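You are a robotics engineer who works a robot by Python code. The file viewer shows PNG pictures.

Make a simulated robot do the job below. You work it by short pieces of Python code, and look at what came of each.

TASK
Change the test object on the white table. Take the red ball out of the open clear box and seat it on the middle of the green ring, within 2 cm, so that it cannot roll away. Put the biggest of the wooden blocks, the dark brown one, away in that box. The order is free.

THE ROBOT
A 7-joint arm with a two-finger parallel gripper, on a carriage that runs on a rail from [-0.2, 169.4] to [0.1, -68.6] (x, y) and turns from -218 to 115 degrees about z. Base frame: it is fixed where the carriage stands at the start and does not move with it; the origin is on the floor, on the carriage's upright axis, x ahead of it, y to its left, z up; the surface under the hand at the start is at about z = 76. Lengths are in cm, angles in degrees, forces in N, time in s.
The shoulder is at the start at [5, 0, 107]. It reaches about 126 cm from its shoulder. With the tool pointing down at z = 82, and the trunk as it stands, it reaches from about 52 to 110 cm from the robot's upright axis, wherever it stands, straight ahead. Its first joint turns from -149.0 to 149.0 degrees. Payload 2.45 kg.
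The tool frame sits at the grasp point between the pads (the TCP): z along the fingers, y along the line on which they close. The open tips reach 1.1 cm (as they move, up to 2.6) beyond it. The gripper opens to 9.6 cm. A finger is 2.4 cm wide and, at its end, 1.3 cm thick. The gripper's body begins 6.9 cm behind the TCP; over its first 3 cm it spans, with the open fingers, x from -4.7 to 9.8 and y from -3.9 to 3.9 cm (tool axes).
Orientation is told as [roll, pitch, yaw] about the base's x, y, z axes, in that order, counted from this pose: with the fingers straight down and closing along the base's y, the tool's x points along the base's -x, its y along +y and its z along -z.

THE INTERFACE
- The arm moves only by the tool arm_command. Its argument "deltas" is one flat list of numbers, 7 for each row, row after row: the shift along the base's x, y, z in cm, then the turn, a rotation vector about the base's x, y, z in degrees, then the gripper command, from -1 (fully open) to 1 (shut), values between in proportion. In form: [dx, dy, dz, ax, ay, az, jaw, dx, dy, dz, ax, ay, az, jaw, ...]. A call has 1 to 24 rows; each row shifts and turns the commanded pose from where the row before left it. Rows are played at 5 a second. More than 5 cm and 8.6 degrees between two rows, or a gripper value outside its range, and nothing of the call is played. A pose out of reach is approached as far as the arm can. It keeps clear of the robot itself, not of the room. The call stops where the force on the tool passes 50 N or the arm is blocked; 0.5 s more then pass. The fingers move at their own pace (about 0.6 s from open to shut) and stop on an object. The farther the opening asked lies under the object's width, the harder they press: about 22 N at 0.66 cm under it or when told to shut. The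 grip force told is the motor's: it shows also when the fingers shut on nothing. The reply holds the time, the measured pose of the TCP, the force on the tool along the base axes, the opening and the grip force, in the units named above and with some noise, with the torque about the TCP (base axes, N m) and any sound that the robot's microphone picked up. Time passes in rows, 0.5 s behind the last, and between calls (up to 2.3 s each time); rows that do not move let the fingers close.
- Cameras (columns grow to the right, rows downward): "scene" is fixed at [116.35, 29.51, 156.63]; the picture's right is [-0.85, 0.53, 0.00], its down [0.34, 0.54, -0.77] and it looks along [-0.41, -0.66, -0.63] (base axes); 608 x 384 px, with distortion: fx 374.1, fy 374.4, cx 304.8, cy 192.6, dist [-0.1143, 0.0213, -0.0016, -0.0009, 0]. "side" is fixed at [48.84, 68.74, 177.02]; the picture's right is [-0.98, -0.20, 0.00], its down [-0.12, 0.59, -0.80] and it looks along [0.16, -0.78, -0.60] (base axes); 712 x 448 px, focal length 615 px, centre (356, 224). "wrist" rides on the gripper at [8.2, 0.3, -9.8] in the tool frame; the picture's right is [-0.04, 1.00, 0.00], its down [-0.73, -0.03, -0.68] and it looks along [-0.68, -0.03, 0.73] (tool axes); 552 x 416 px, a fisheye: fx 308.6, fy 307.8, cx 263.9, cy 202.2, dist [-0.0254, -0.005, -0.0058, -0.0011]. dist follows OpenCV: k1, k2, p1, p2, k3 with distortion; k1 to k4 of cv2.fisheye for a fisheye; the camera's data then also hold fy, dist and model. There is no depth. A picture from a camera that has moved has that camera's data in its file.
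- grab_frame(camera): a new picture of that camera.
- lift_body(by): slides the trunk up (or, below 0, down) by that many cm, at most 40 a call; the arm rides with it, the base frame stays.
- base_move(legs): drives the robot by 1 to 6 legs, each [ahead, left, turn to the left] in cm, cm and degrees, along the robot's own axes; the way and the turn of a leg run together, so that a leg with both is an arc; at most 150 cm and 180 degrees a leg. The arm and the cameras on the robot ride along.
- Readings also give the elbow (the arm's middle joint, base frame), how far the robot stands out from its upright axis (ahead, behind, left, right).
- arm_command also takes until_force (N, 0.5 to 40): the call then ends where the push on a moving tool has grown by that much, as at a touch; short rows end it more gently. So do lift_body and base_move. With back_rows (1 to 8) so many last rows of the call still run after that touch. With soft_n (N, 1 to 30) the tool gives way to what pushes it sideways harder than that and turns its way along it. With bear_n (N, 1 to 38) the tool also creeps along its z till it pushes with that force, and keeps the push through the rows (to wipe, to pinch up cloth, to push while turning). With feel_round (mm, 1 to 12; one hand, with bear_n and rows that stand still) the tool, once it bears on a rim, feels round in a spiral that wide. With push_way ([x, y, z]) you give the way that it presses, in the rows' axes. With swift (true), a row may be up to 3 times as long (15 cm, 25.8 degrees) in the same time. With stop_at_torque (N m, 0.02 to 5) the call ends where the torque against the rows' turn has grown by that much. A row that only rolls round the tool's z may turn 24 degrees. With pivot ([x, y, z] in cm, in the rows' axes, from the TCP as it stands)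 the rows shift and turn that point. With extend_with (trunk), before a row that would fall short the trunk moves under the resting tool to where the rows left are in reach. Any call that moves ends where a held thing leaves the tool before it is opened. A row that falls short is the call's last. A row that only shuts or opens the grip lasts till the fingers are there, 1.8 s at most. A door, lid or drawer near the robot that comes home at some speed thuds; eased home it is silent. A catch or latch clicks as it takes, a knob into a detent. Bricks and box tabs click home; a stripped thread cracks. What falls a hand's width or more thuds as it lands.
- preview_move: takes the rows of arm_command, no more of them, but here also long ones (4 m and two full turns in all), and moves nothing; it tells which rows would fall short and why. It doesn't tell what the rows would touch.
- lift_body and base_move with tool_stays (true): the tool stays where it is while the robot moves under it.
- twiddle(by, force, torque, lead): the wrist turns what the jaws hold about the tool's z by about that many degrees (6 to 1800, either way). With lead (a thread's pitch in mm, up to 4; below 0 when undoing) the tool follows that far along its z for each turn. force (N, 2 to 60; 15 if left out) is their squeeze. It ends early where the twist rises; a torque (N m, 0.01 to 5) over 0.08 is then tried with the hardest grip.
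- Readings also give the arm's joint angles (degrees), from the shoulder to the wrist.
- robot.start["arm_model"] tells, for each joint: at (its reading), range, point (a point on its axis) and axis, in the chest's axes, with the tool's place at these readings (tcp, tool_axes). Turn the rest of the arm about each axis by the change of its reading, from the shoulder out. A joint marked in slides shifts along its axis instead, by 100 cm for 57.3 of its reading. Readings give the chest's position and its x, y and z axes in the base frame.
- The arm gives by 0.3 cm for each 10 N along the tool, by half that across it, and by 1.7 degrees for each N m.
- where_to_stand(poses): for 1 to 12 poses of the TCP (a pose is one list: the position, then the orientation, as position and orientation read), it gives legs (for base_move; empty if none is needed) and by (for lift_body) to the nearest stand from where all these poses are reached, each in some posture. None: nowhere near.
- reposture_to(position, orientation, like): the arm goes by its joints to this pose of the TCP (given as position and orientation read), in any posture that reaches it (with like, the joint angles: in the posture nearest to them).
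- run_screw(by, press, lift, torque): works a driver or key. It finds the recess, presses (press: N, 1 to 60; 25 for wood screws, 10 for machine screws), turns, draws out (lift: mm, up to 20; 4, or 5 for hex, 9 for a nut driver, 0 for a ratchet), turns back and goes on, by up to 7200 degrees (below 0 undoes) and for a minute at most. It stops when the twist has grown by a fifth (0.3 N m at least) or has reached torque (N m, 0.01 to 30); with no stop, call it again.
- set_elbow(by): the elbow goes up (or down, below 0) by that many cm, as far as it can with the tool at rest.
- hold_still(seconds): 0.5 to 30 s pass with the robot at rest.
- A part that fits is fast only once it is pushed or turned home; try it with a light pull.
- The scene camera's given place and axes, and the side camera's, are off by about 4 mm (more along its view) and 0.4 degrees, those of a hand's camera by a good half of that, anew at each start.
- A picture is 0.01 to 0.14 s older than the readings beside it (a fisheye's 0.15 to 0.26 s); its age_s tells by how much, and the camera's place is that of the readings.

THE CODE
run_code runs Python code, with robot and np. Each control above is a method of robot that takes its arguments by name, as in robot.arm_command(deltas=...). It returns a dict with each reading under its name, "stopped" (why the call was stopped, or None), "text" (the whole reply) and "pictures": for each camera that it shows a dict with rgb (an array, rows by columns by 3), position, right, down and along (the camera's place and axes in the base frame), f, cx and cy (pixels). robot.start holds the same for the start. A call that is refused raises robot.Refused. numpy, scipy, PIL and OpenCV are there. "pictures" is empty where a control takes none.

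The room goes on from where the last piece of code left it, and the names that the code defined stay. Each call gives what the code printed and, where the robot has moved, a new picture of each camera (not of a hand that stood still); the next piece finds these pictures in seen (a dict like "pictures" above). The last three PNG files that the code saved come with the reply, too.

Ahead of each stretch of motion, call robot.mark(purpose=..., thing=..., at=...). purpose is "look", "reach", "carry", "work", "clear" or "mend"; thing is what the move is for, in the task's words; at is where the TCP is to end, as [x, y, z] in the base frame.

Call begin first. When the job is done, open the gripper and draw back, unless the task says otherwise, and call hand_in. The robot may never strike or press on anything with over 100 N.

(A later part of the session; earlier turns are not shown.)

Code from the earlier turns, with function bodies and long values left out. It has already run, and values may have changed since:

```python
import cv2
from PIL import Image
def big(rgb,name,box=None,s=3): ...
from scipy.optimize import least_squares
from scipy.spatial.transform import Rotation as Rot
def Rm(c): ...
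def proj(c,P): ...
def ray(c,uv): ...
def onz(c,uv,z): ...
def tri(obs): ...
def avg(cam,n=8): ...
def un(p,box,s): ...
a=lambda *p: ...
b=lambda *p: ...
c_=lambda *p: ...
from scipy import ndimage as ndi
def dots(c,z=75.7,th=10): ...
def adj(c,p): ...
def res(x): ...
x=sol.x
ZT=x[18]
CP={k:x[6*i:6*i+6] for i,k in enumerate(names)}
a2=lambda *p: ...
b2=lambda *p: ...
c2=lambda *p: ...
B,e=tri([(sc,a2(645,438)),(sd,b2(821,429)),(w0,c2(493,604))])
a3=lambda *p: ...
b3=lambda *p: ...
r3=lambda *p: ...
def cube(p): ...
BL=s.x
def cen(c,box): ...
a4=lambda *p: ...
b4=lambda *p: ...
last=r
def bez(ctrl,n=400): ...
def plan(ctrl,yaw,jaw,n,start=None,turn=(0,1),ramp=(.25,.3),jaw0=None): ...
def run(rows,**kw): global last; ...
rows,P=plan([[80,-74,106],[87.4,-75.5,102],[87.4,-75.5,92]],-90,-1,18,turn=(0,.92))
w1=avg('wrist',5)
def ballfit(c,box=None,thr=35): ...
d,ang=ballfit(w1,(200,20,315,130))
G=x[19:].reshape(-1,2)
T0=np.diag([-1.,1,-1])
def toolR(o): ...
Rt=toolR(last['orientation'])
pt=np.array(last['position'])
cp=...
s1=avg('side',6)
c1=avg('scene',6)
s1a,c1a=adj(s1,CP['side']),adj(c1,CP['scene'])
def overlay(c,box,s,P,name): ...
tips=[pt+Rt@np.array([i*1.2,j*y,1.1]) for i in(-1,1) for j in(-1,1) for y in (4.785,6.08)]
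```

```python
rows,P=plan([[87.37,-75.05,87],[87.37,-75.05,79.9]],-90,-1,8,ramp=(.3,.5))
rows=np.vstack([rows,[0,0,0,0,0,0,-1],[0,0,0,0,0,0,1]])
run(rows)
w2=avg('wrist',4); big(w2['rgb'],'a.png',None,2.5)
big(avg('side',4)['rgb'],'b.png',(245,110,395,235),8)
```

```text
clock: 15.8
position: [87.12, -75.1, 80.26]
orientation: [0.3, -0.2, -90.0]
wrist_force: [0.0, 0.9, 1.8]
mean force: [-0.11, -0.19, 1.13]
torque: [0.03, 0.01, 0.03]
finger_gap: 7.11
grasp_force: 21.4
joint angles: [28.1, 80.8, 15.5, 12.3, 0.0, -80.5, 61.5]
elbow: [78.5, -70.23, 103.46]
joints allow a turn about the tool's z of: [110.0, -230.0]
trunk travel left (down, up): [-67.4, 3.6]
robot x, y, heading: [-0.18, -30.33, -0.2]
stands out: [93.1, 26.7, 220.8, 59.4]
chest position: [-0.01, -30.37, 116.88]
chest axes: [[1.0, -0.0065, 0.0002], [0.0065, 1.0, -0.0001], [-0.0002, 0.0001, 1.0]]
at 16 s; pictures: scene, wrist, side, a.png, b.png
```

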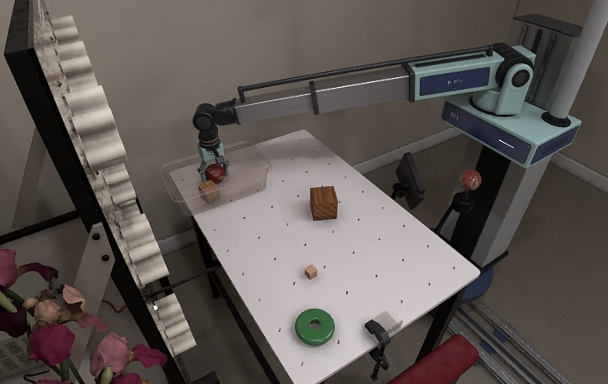

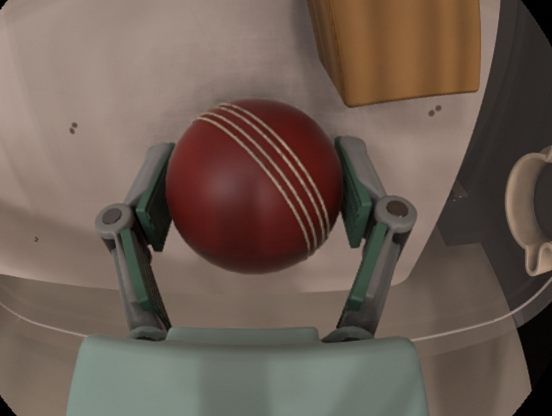

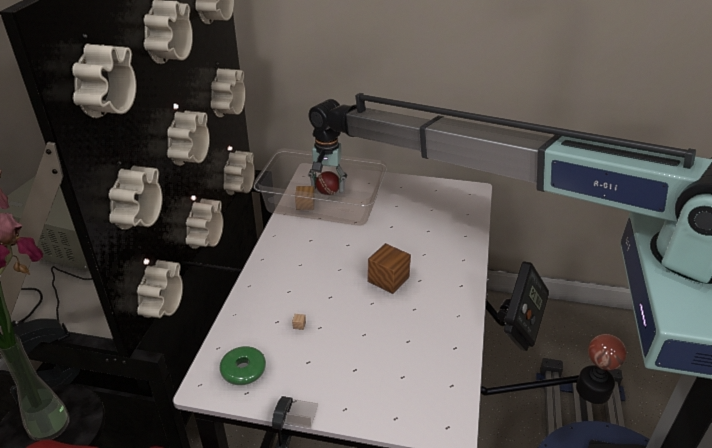

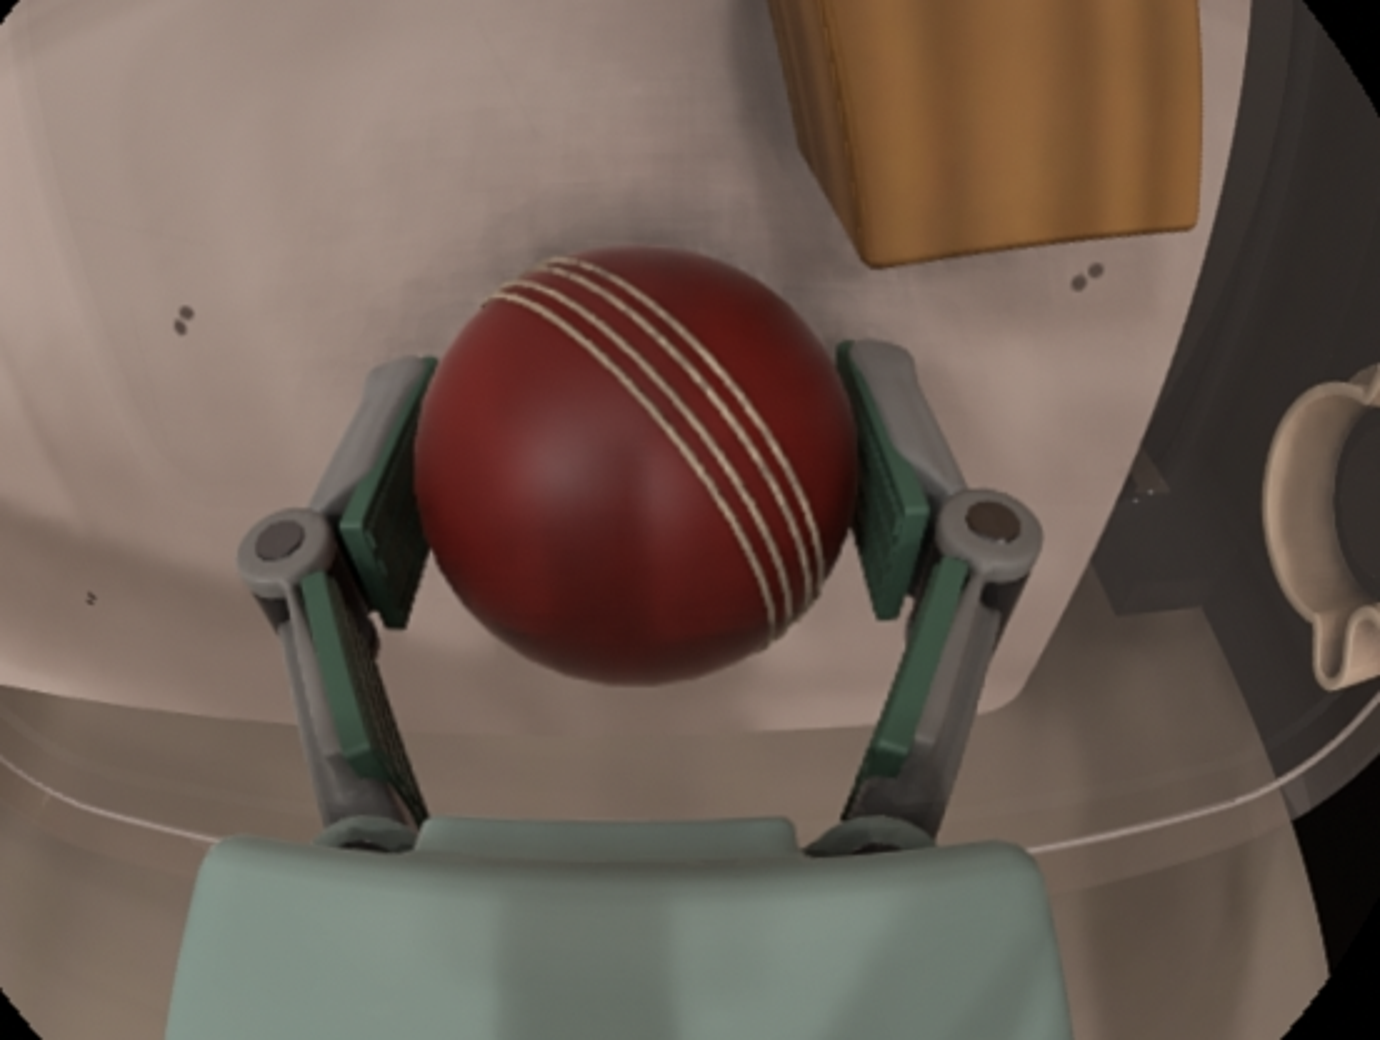

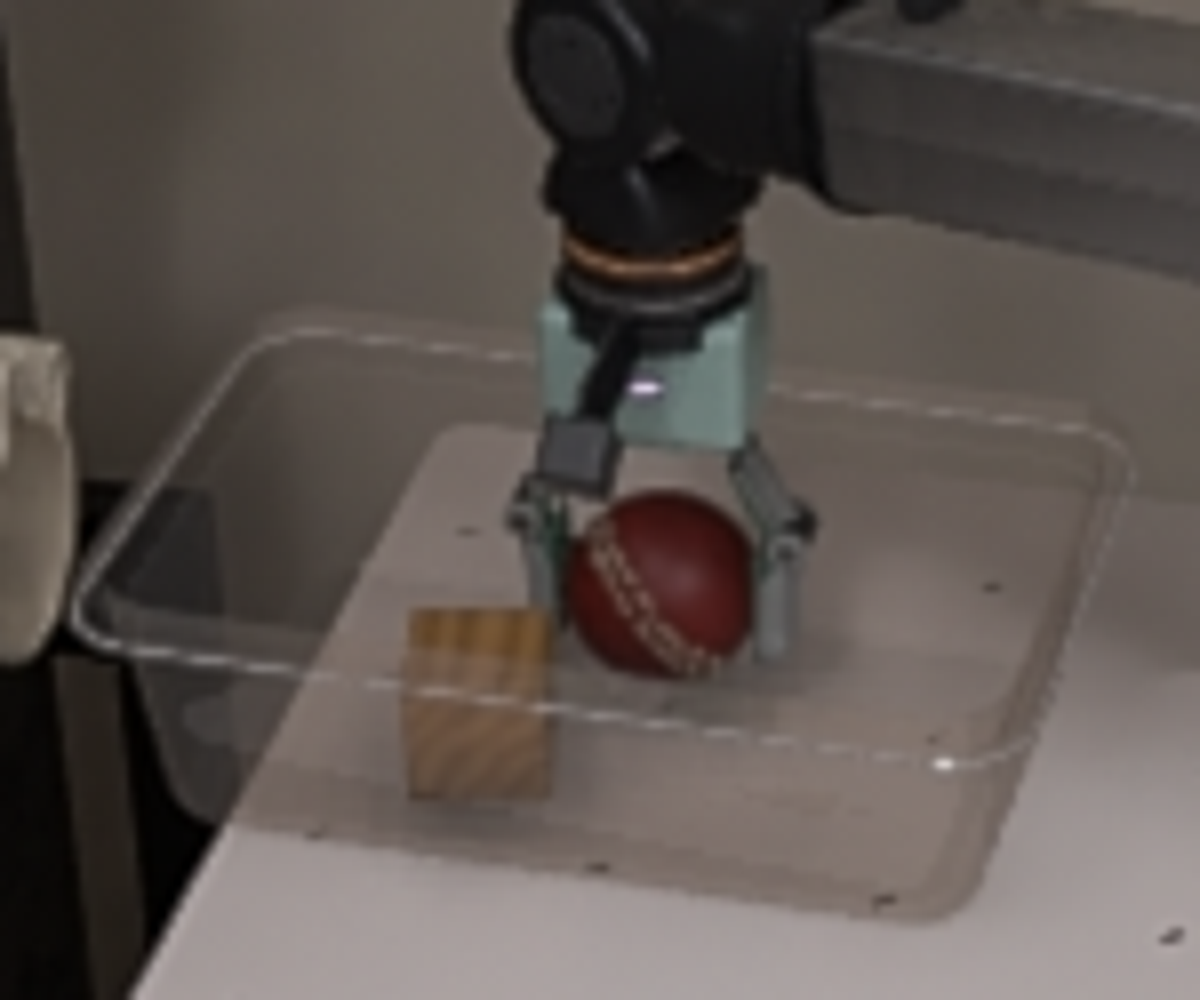

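```python
d,ang=ballfit(w2,(160,90,350,285)); Bh=w2['position']+d*3.58/np.sin(ang); print('ball in hand',Bh,Bh-np.array(last['position']),Bh-w2['position'])
rows,P=plan([[87.12,-75.1,100],[87.2,-72,104],[89,-30,98],[89,-9.1,104],[89,-9.1,90.5]],-90,1,24,ramp=(.22,.28))
print(P)
ok=all(p[2]>92.5 for p in P if -68<p[1]<-54)
print(ok)
if ok:
    robot.mark(purpose='carry',thing='red ball',at=[89,-9.1,81.7])
    run(rows)
    w3=avg('wrist',5); big(w3['rgb'],'a.png',None,2.5)
    s3=adj(avg('side',5),CP['side']); c3=adj(avg('scene',5),CP['scene'])
    big(s3['rgb'],'b.png',(170,240,320,400),7)
```

```text
ball in hand [ 86.81 -75.09  80.03] [-0.31  0.01 -0.23] [-0.71 -8.25 -9.99]
[[ 87.12 -75.1   80.26]
 [ 87.12 -75.1   80.89]
 [ 87.12 -75.07  82.71]
 [ 87.13 -74.92  85.57]
 [ 87.15 -74.35  89.17]
 [ 87.21 -72.75  92.94]
 [ 87.32 -69.79  95.92]
 [ 87.46 -66.02  97.79]
 [ 87.6  -61.95  98.92]
 [ 87.75 -57.78  99.61]
 [ 87.89 -53.58 100.03]
 [ 88.03 -49.36 100.28]
 [ 88.16 -45.14 100.39]
 [ 88.29 -40.91 100.4 ]
 [ 88.42 -36.68 100.33]
 [ 88.54 -32.46 100.17]
 [ 88.65 -28.24  99.91]
 [ 88.75 -24.04  99.51]
 [ 88.84 -19.86  98.91]
 [ 88.92 -15.91  98.  ]
 [ 88.97 -12.53  96.58]
 [ 88.99 -10.24  94.55]
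 [ 89.    -9.3   92.43]
 [ 89.    -9.11  90.99]
 [ 89.    -9.1   90.5 ]]
True
clock: 21.2
position: [89.27, -8.93, 90.13]
orientation: [-0.2, -0.1, -90.0]
wrist_force: [-0.1, -0.4, -1.5]
torque: [0.03, -0.01, 0.0]
finger_gap: 7.11
grasp_force: 21.5
joint angles: [-14.7, 86.6, 13.1, 10.5, 0.0, -86.8, 104.3]
elbow: [79.52, -11.41, 112.47]
joints allow a turn about the tool's z of: [60.0, -270.0]
trunk travel left (down, up): [-67.4, 3.6]
robot x, y, heading: [-0.18, -30.32, -0.2]
stands out: [94.8, 26.7, 220.8, 59.4]
chest position: [0.02, -30.37, 116.88]
chest axes: [[1.0, -0.0065, -0.0001], [0.0065, 1.0, 0.0], [0.0001, 0.0, 1.0]]
at 21 s; pictures: scene, wrist, side, a.png, b.png
```

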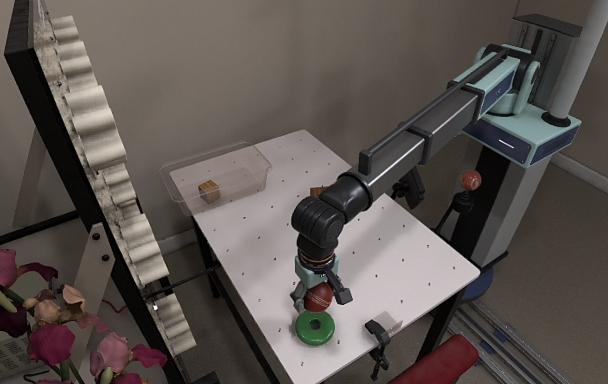

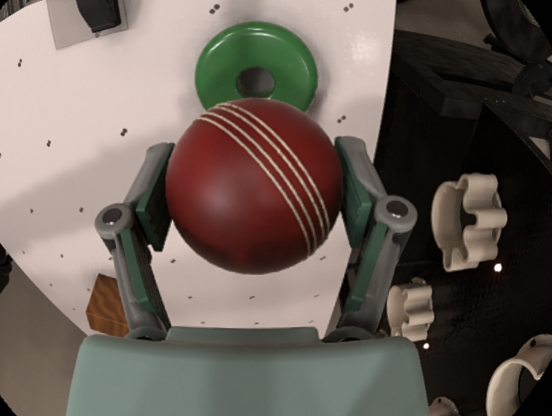

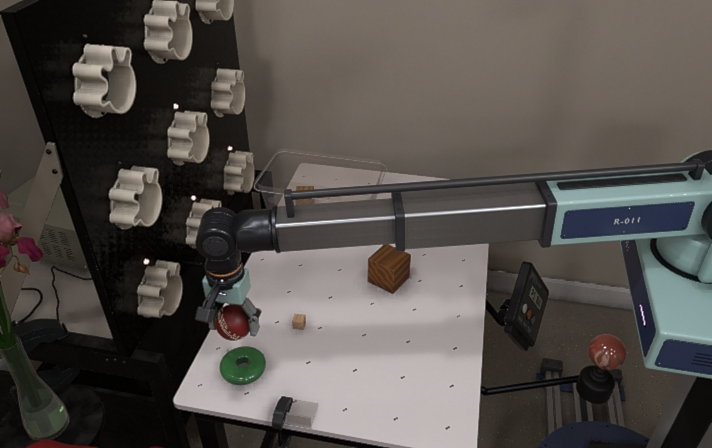

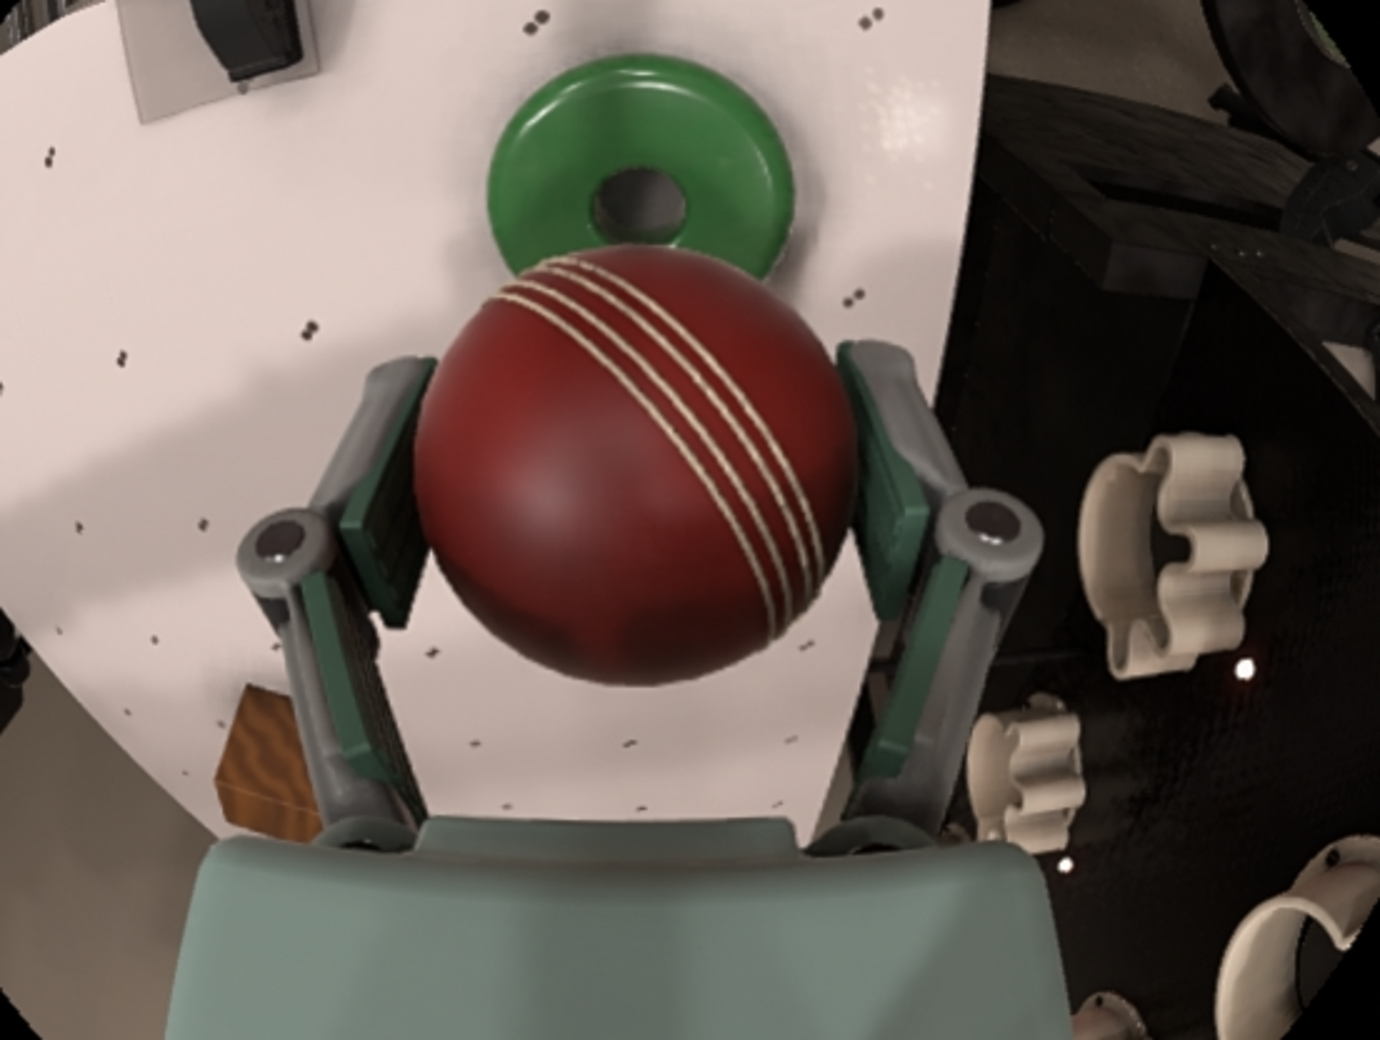

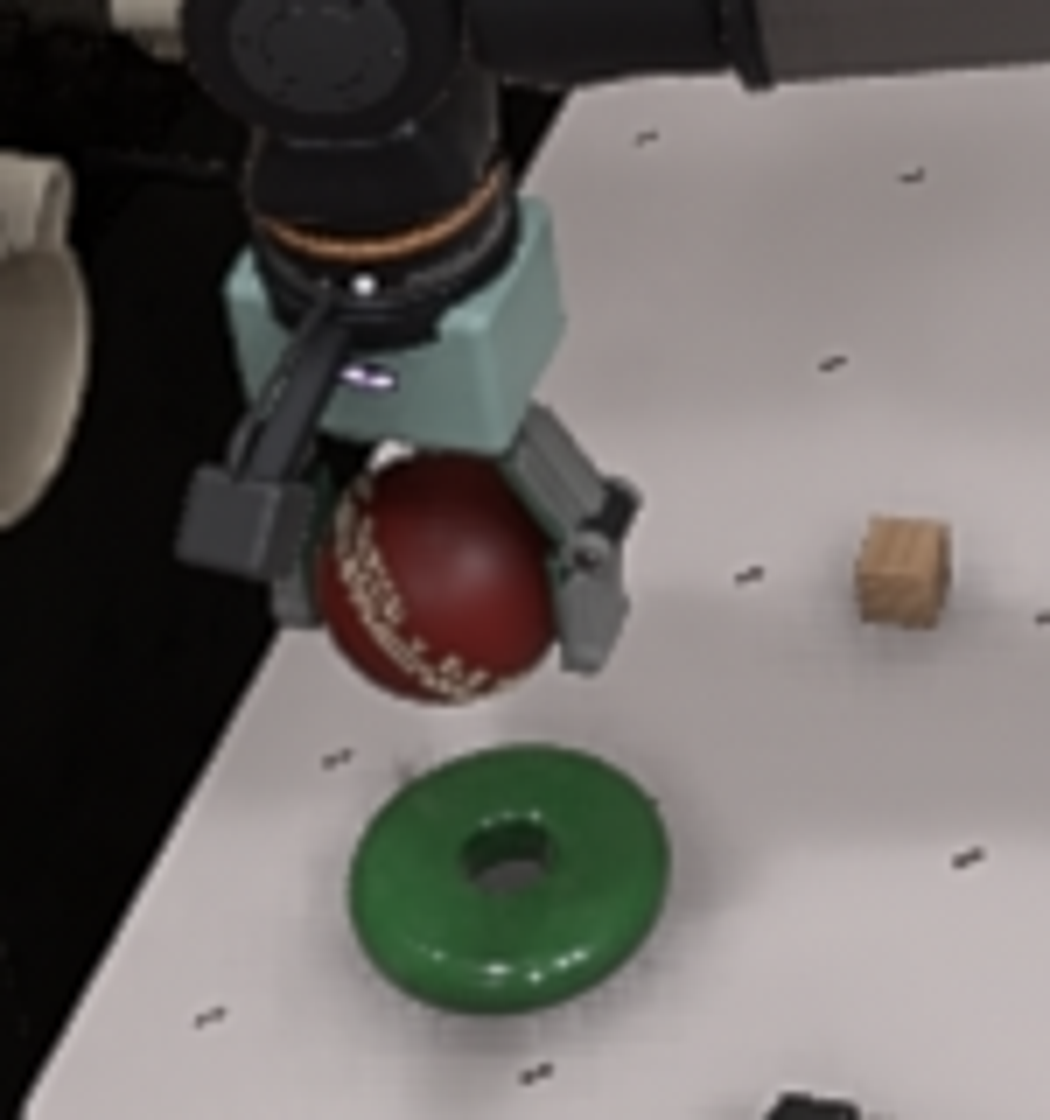

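```python
d,ang=ballfit(w3,(160,90,350,285)); Bh=w3['position']+d*3.58/np.sin(ang); print('ball wrist',Bh)
for z in [77.2,78,78.4]:
    hs=[onz(w3,c_(*p),z) for p in [(590,208),(688,208),(640,166),(640,247)]]
    print(z,'hole',(hs[0]+hs[1])/2,(hs[2]+hs[3])/2,np.linalg.norm(hs[0]-hs[1]),np.linalg.norm(hs[2]-hs[3]))
im=w3['rgb'].astype(float); m=(im[...,1]-im[...,0])>8; m[115:]=0; m[:,:180]=0; m[:,330:]=0
m=ndi.binary_fill_holes(ndi.binary_closing(m,iterations=2)); ys,xs=np.nonzero(m); h=cv2.convexHull(np.c_[xs,ys].astype(np.int32))[:,0]; h=h[h[:,1]<108]
for z in [77.0,77.2,77.5]:
    Q=np.array([onz(w3,p,z)[:2] for p in h]); s=least_squares(lambda p:np.linalg.norm(Q-p[:2],axis=1)-p[2],[89,-9,4.7]); print(z,s.x,np.std(s.fun))
print('marks',[onz(w3,c_(*p),ZT) for p in [(536,22),(871,18),(853,297),(310,330)]])
d1,a1=ballfit(s3,(205,295,260,345)); d2,a2_=ballfit(c3,(298,280,340,315))
print('ball fixed',tri([(s3,proj(s3,s3['position']+d1*50)[0]),(c3,proj(c3,c3['position']+d2*50)[0])]))
```

```text
ball wrist [88.89 -9.13 89.78]
77.2 hole [88.61 -9.23 77.2 ] [88.65 -9.22 77.2 ] 3.0078126402200223 2.7480675516381283
78 hole [88.65 -8.93 78.  ] [88.69 -8.92 78.  ] 2.901388486651862 2.6508338479092255
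78.4 hole [88.67 -8.78 78.4 ] [88.7  -8.77 78.4 ] 2.8481764098677753 2.6022169960447727
77.0 [88.62 -9.1   4.77] 0.01233067382207407
77.2 [88.63 -9.03  4.73] 0.012222557436085298
77.5 [88.64 -8.92  4.67] 0.012060382857101044
marks [array([85.83, -3.17, 75.99]), array([95.82, -3.17, 75.99]), array([ 95.85, -13.13,  75.99]), array([ 75.85, -13.28,  75.99])]
ball fixed (array([89.09, -8.18, 90.86]), [array([-0.2,  0.3]), array([-0.1, -0.3])])
at 21 s; pictures: none, as the robot has not moved
```

```python
dz=[.6,1.4,1.8,1.6,1.1,.6]
rows=np.array([[-.22*z/sum(dz),0,-z,0,0,0,1] for z in dz])
run(rows)
run(np.array([[0,0,-.15,0,0,0,1]]*14),until_force=2.5)
w4=avg('wrist',4); big(w4['rgb'],'a.png',None,2.5)
s4=adj(avg('side',5),CP['side']); big(s4['rgb'],'b.png',(190,290,300,400),9)
c4=adj(avg('scene',5),CP['scene']); big(c4['rgb'],'c.png',(270,265,365,360),10)
```

```text
clock: 23.0
position: [89.05, -8.98, 83.27]
orientation: [-0.2, -0.1, -90.0]
wrist_force: [-0.3, 0.3, -1.9]
torque: [0.0, 0.01, 0.04]
finger_gap: 7.11
grasp_force: 21.3
joint angles: [-14.6, 82.1, 13.1, 10.7, 0.0, -82.3, 104.3]
elbow: [79.35, -11.55, 106.31]
joints allow a turn about the tool's z of: [60.0, -270.0]
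trunk travel left (down, up): [-67.4, 3.6]
robot x, y, heading: [-0.18, -30.32, -0.2]
stands out: [94.5, 26.7, 220.8, 59.4]
chest position: [0.02, -30.37, 116.88]
chest axes: [[1.0, -0.0065, -0.0001], [0.0065, 1.0, 0.0], [0.0001, 0.0, 1.0]]
clock: 25.9
position: [88.95, -9.11, 81.66]
orientation: [-0.2, 0.0, -90.0]
wrist_force: [0.4, 0.0, 1.1]
torque: [0.01, -0.01, -0.01]
finger_gap: 7.11
grasp_force: 22.1
joint angles: [-14.7, 81.2, 13.2, 10.8, 0.0, -81.3, 104.3]
elbow: [79.45, -11.04, 104.87]
joints allow a turn about the tool's z of: [60.0, -270.0]
trunk travel left (down, up): [-67.4, 3.6]
robot x, y, heading: [-0.18, -30.32, -0.2]
stands out: [94.5, 26.7, 220.8, 59.4]
chest position: [0.01, -30.38, 116.87]
chest axes: [[1.0, -0.0065, 0.0], [0.0065, 1.0, 0.0], [0.0, 0.0, 1.0]]
stopped in row 12: the force on the tool changed by as much as was asked; the commanded pose now lies on the row's line, as far along as the tool got
at 26 s; pictures: scene, wrist, side, a.png, b.png, c.png
```

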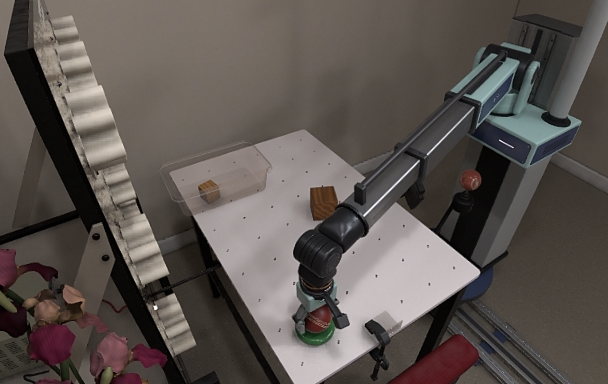

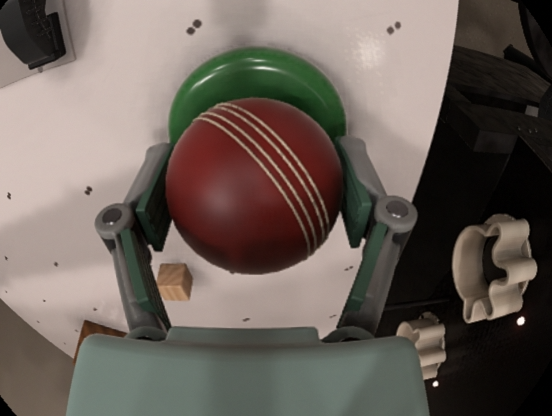

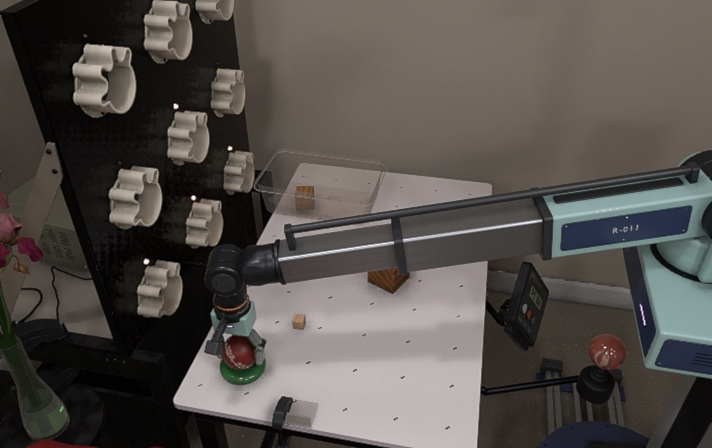

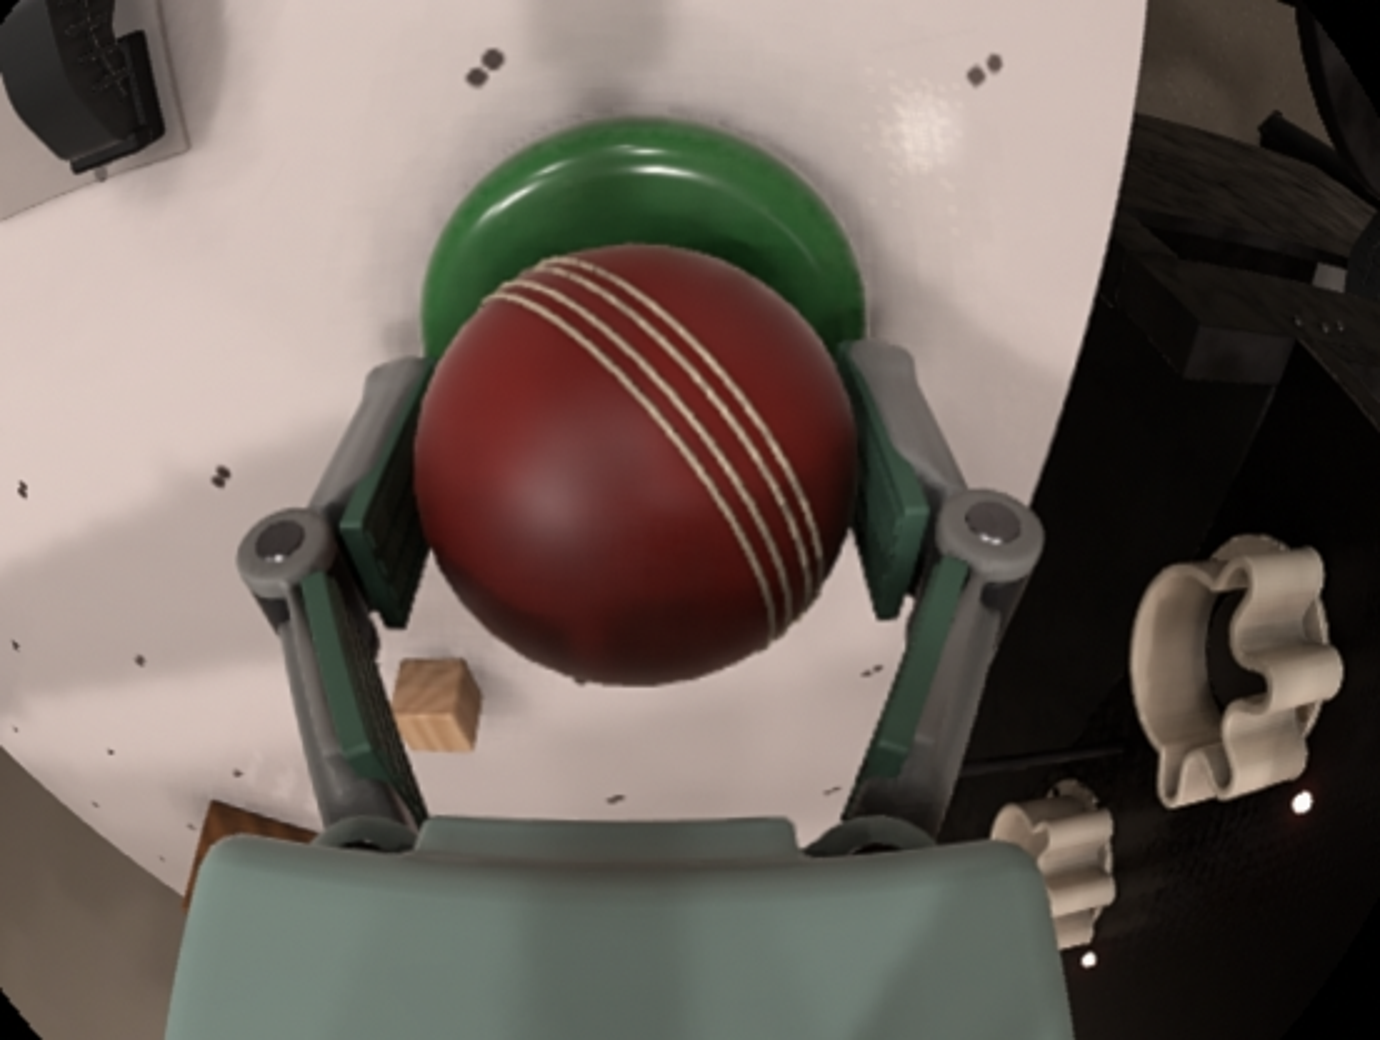

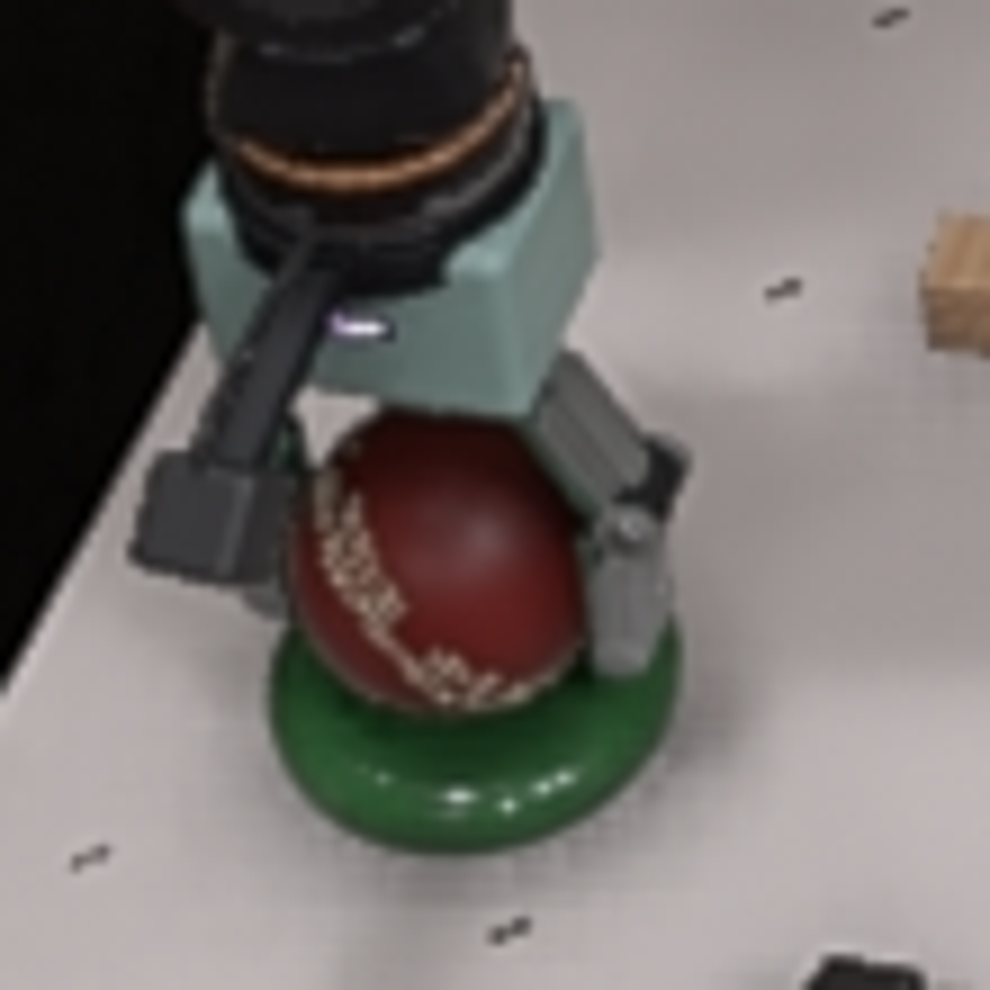

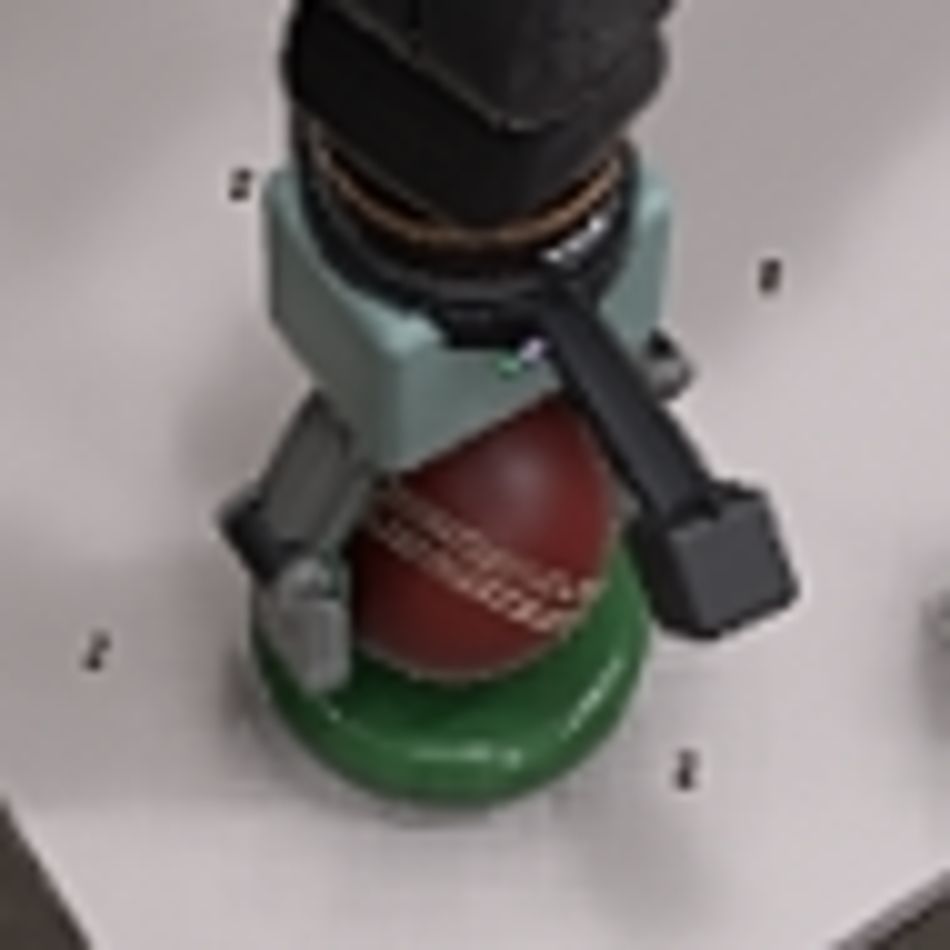

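```python
robot.mark(purpose='clear',thing='red ball',at=[88.95,-9.1,89])
p=np.array(last['position'])
run([[0,0,0,0,0,0,.3],[0,0,0,0,0,0,-1]]+[[0,0,z,0,0,0,-1] for z in (.6,1.6,2.4,2.8)])
w5=last['pictures']['wrist'] if 'wrist' in last['pictures'] else robot.grab_frame(camera='wrist')['pictures']['wrist']
d,ang=ballfit(w5,(170,20,350,230)); Bh=w5['position']+d*3.58/np.sin(ang); print('ball',Bh)
big(w5['rgb'],'a.png',None,2)
if np.hypot(Bh[0]-88.63,Bh[1]+9.05)<1 and last['finger_gap']>9.3:
    robot.mark(purpose='reach',thing='dark brown block',at=[63.8,-42.5,81.2])
    rows,P=plan([[88.5,-9.7,97],[64.3,-41.8,100],[63.8,-42.5,90.5]],-114.7,-1,15,turn=(.1,.9),ramp=(.2,.35))
    run(rows)
    w6=avg('wrist',5); big(w6['rgb'],'b.png',None,2.5)
```

```text
clock: 28.2
position: [88.81, -9.0, 89.24]
orientation: [-0.1, -0.1, -90.0]
wrist_force: [-1.3, 0.4, 0.0]
torque: [-0.03, 0.01, 0.0]
finger_gap: 9.59
grasp_force: 0.1
joint angles: [-14.7, 86.1, 12.9, 10.5, 0.0, -86.2, 104.3]
elbow: [79.05, -11.46, 111.49]
joints allow a turn about the tool's z of: [60.0, -270.0]
trunk travel left (down, up): [-67.4, 3.6]
robot x, y, heading: [-0.18, -30.32, -0.2]
stands out: [95.7, 26.7, 220.8, 59.4]
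chest position: [0.01, -30.38, 116.88]
chest axes: [[1.0, -0.0065, 0.0], [0.0065, 1.0, 0.0], [0.0, 0.0, 1.0]]
ball [88.65 -9.3  81.35]
clock: 31.9
position: [63.99, -42.35, 90.35]
orientation: [0.1, 0.1, -114.8]
wrist_force: [0.3, 0.1, 0.2]
torque: [0.01, 0.04, 0.0]
finger_gap: 9.59
grasp_force: 0.0
joint angles: [11.1, 85.4, 5.2, 3.1, 0.1, -85.4, 103.2]
elbow: [53.86, -40.16, 112.93]
joints allow a turn about the tool's z of: [70.0, -270.0]
trunk travel left (down, up): [-67.4, 3.6]
robot x, y, heading: [-0.18, -30.32, -0.2]
stands out: [70.7, 26.7, 220.8, 59.4]
chest position: [0.01, -30.38, 116.88]
chest axes: [[1.0, -0.0065, 0.0], [0.0065, 1.0, 0.0], [0.0, 0.0, 1.0]]
at 32 s; pictures: scene, wrist, side, a.png, b.png
```

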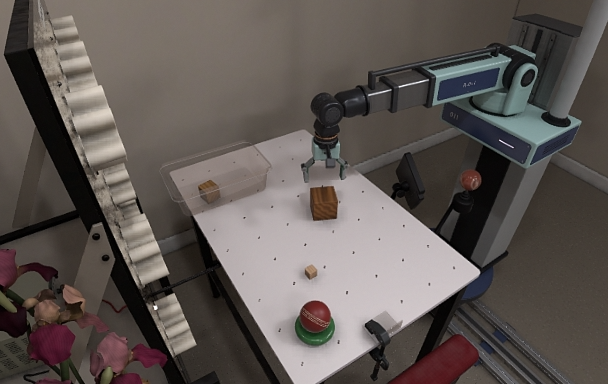

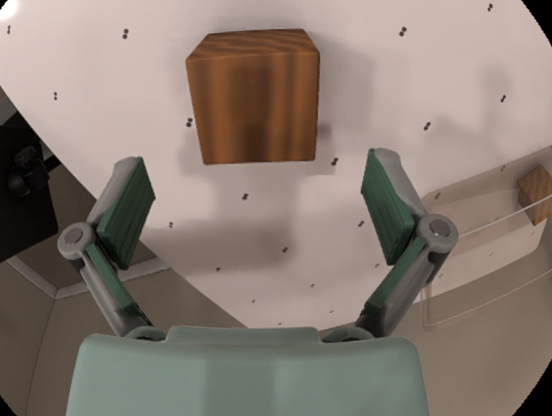

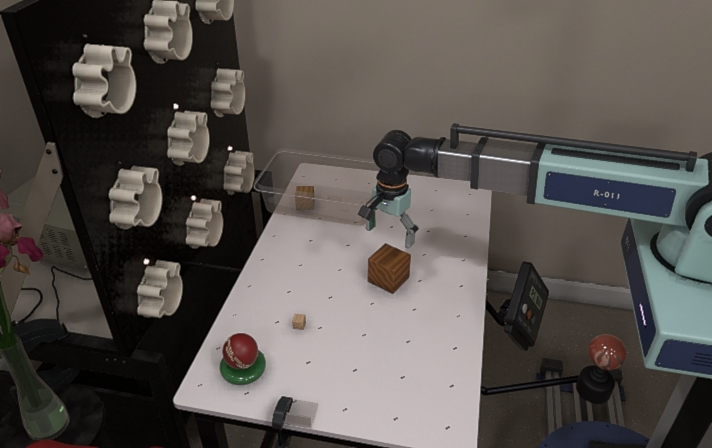

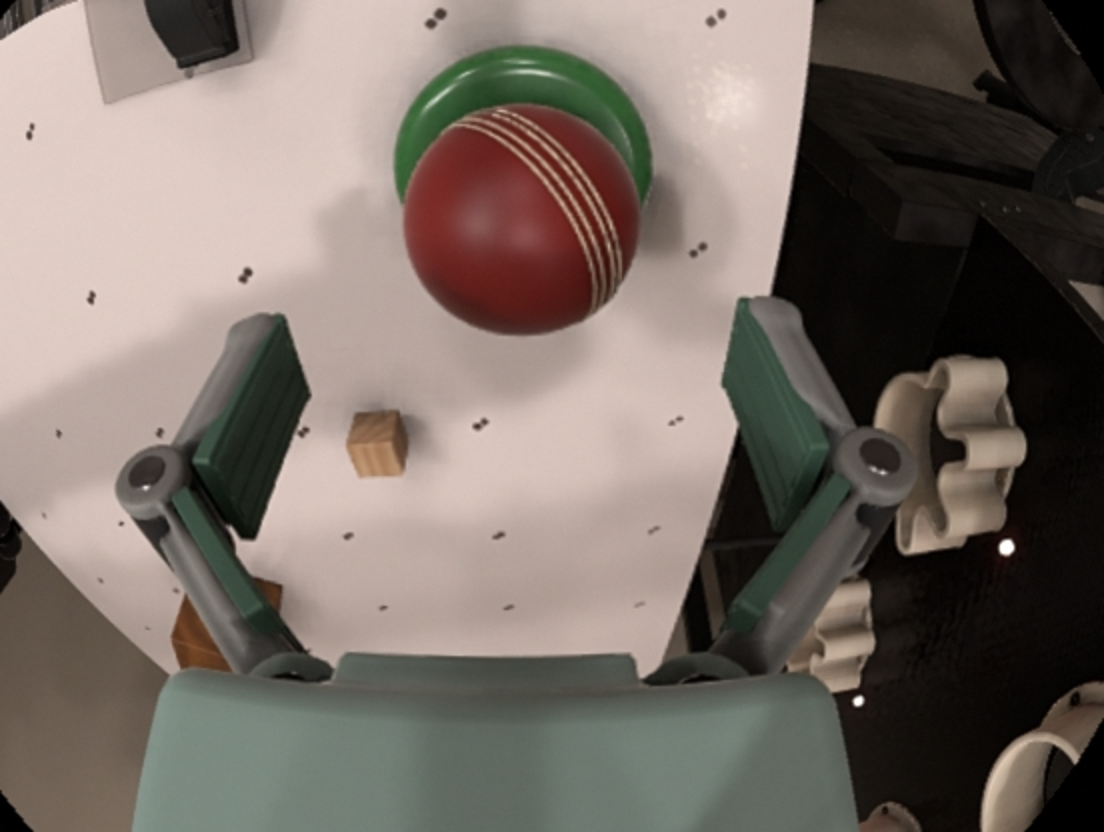

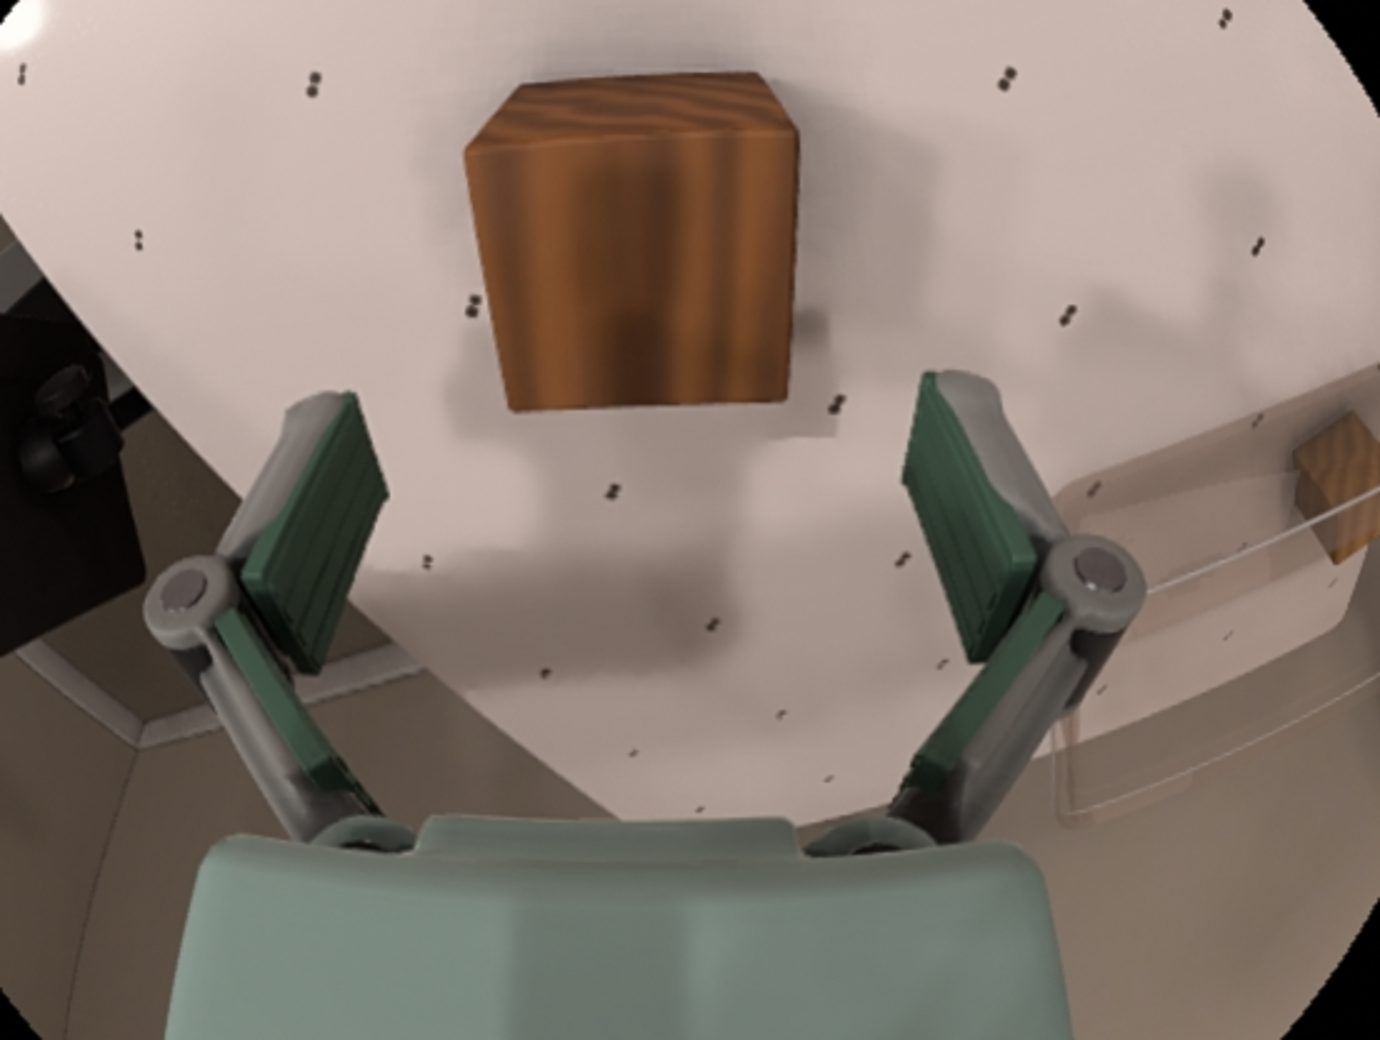

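```python
ob=[('Ct',c_(464,149)),('Dt',c_(799,130)),('At',c_(788,401)),('Bt',c_(509,412)),('Cb',c_(520,85)),('Db',c_(759,71))]
s=least_squares(lambda p:np.concatenate([proj(w6,cube(p)[n])[0]-uv for n,uv in ob]),BL); print(s.x,s.fun)
Rt=toolR(last['orientation'])
tcp=w6['position']-Rt@np.array([8.2,.35,-9.85]); print('tcp by cam',tcp)
print('block in tool',Rt.T@(np.array([s.x[0],s.x[1],81.2])-tcp))
BL2=s.x
```

```text
[ 63.81 -41.99 -24.43   7.35   7.29   7.61] [-0.28 -0.02  0.2   0.13 -0.15 -0.04  0.46 -0.06 -0.19 -0.3  -0.12  0.22]
tcp by cam [ 64.14 -42.41  90.27]
block in tool [ 0.22 -0.49  9.06]
at 32 s; pictures: none, as the robot has not moved
```

```python
p=np.array(last['position'])
rows,P=plan([[p[0]-.14,p[1]+.17,87],[p[0]-.14,p[1]+.17,80.8]],-114.5,-1,7,ramp=(.3,.5))
rows=np.vstack([rows,[0,0,0,0,0,0,-1],[0,0,0,0,0,0,1]])
run(rows)
ZG=last['position'][2]
rows,P=plan([[63.9,-42.3,102],[66,-46,101],[81.5,-71.3,101],[81.5,-71.3,104],[81.5,-71.3,91]],-90,1,20,turn=(.2,.8),ramp=(.25,.3)); print(P)
```

```text
clock: 34.7
position: [63.86, -42.52, 80.9]
orientation: [-0.1, 0.1, -114.3]
wrist_force: [1.2, -0.3, 3.3]
mean force: [0.22, -0.28, 1.4]
torque: [0.01, 0.03, 0.0]
finger_gap: 7.52
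grasp_force: 21.3
joint angles: [11.1, 76.6, 5.6, 3.5, 0.1, -76.6, 102.8]
elbow: [54.27, -40.34, 104.62]
joints allow a turn about the tool's z of: [70.0, -270.0]
trunk travel left (down, up): [-67.4, 3.6]
robot x, y, heading: [-0.18, -30.32, -0.2]
stands out: [69.8, 26.7, 220.8, 59.4]
chest position: [-0.01, -30.37, 116.88]
chest axes: [[1.0, -0.0065, 0.0002], [0.0065, 1.0, 0.0], [-0.0002, 0.0, 1.0]]
[[ 63.86 -42.52  80.9 ]
 [ 63.86 -42.52  81.43]
 [ 63.87 -42.52  82.96]
 [ 63.92 -42.57  85.34]
 [ 64.08 -42.79  88.33]
 [ 64.47 -43.4   91.58]
 [ 65.24 -44.66  94.6 ]
 [ 66.48 -46.68  96.97]
 [ 68.02 -49.21  98.57]
 [ 69.69 -51.95  99.59]
 [ 71.41 -54.78 100.25]
 [ 73.16 -57.64 100.65]
 [ 74.91 -60.51 100.86]
 [ 76.66 -63.39 100.86]
 [ 78.41 -66.25 100.56]
 [ 80.08 -68.98  99.61]
 [ 81.17 -70.76  97.39]
 [ 81.45 -71.22  94.78]
 [ 81.5  -71.29  92.73]
 [ 81.5  -71.3   91.44]
 [ 81.5  -71.3   91.  ]]
at 35 s; pictures: scene, wrist, side
```

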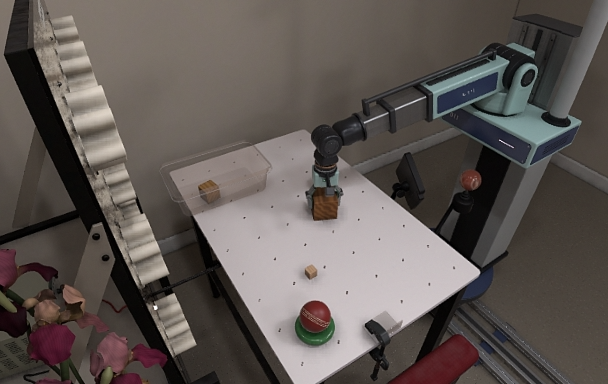

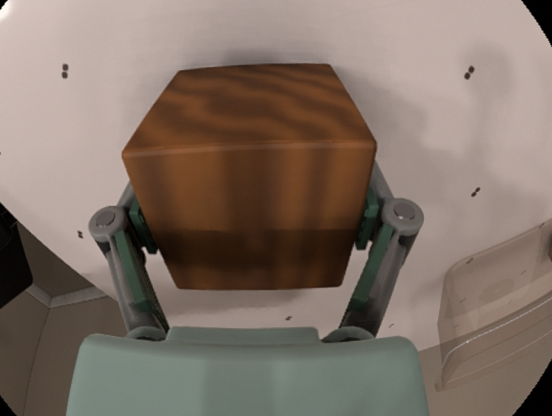

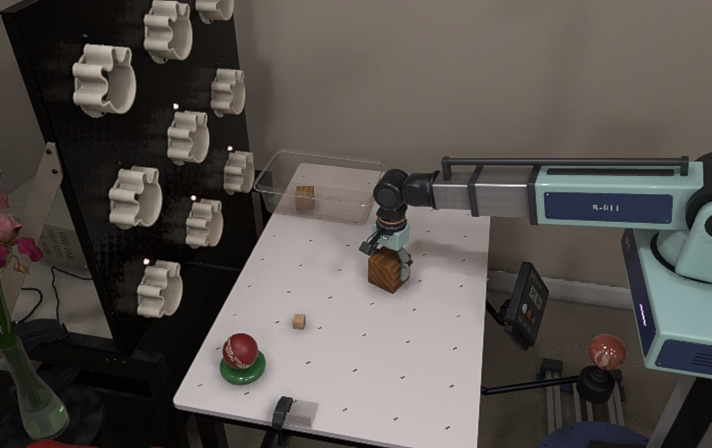

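```python
rows,P=plan([[63.9,-42.5,99],[66,-46,98],[81.5,-71.3,97],[81.5,-71.3,101],[81.5,-71.3,91]],-90,1,18,turn=(.2,.8),ramp=(.25,.3)); print(P)
if all(p[2]>95.5 for p in P if -68<p[1]<-54):
    robot.mark(purpose='carry',thing='dark brown block',at=[81.5,-71.3,81.4])
    run(rows)
    w7=avg('wrist',4); big(w7['rgb'],'a.png',None,2.5)
    big(avg('side',4)['rgb'],'b.png',(245,90,405,235),8)
    big(avg('scene',4)['rgb'],'c.png',(150,100,290,230),9)
```

```text
[[ 63.86 -42.52  80.9 ]
 [ 63.86 -42.52  81.49]
 [ 63.88 -42.55  83.2 ]
 [ 63.98 -42.69  85.81]
 [ 64.28 -43.17  88.96]
 [ 65.03 -44.39  92.04]
 [ 66.32 -46.5   94.36]
 [ 67.93 -49.14  95.8 ]
 [ 69.66 -51.95  96.66]
 [ 71.42 -54.82  97.2 ]
 [ 73.19 -57.72  97.54]
 [ 74.97 -60.63  97.73]
 [ 76.75 -63.54  97.79]
 [ 78.53 -66.45  97.65]
 [ 80.22 -69.2   97.05]
 [ 81.3  -70.98  95.17]
 [ 81.49 -71.28  92.94]
 [ 81.5  -71.3   91.49]
 [ 81.5  -71.3   91.  ]]
clock: 38.9
position: [81.61, -71.1, 90.78]
orientation: [0.0, 0.2, -90.0]
wrist_force: [0.2, -0.1, -3.0]
torque: [0.01, 0.0, 0.02]
finger_gap: 7.52
grasp_force: 21.7
joint angles: [27.6, 87.1, 12.6, 10.8, 0.1, -87.3, 62.0]
elbow: [72.8, -66.35, 112.84]
joints allow a turn about the tool's z of: [110.0, -230.0]
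trunk travel left (down, up): [-67.4, 3.6]
robot x, y, heading: [-0.18, -30.32, -0.2]
stands out: [87.8, 26.7, 220.8, 59.4]
chest position: [0.03, -30.39, 116.88]
chest axes: [[1.0, -0.0065, -0.0002], [0.0065, 1.0, 0.0001], [0.0002, -0.0001, 1.0]]
at 39 s; pictures: scene, wrist, side, a.png, b.png, c.png
```

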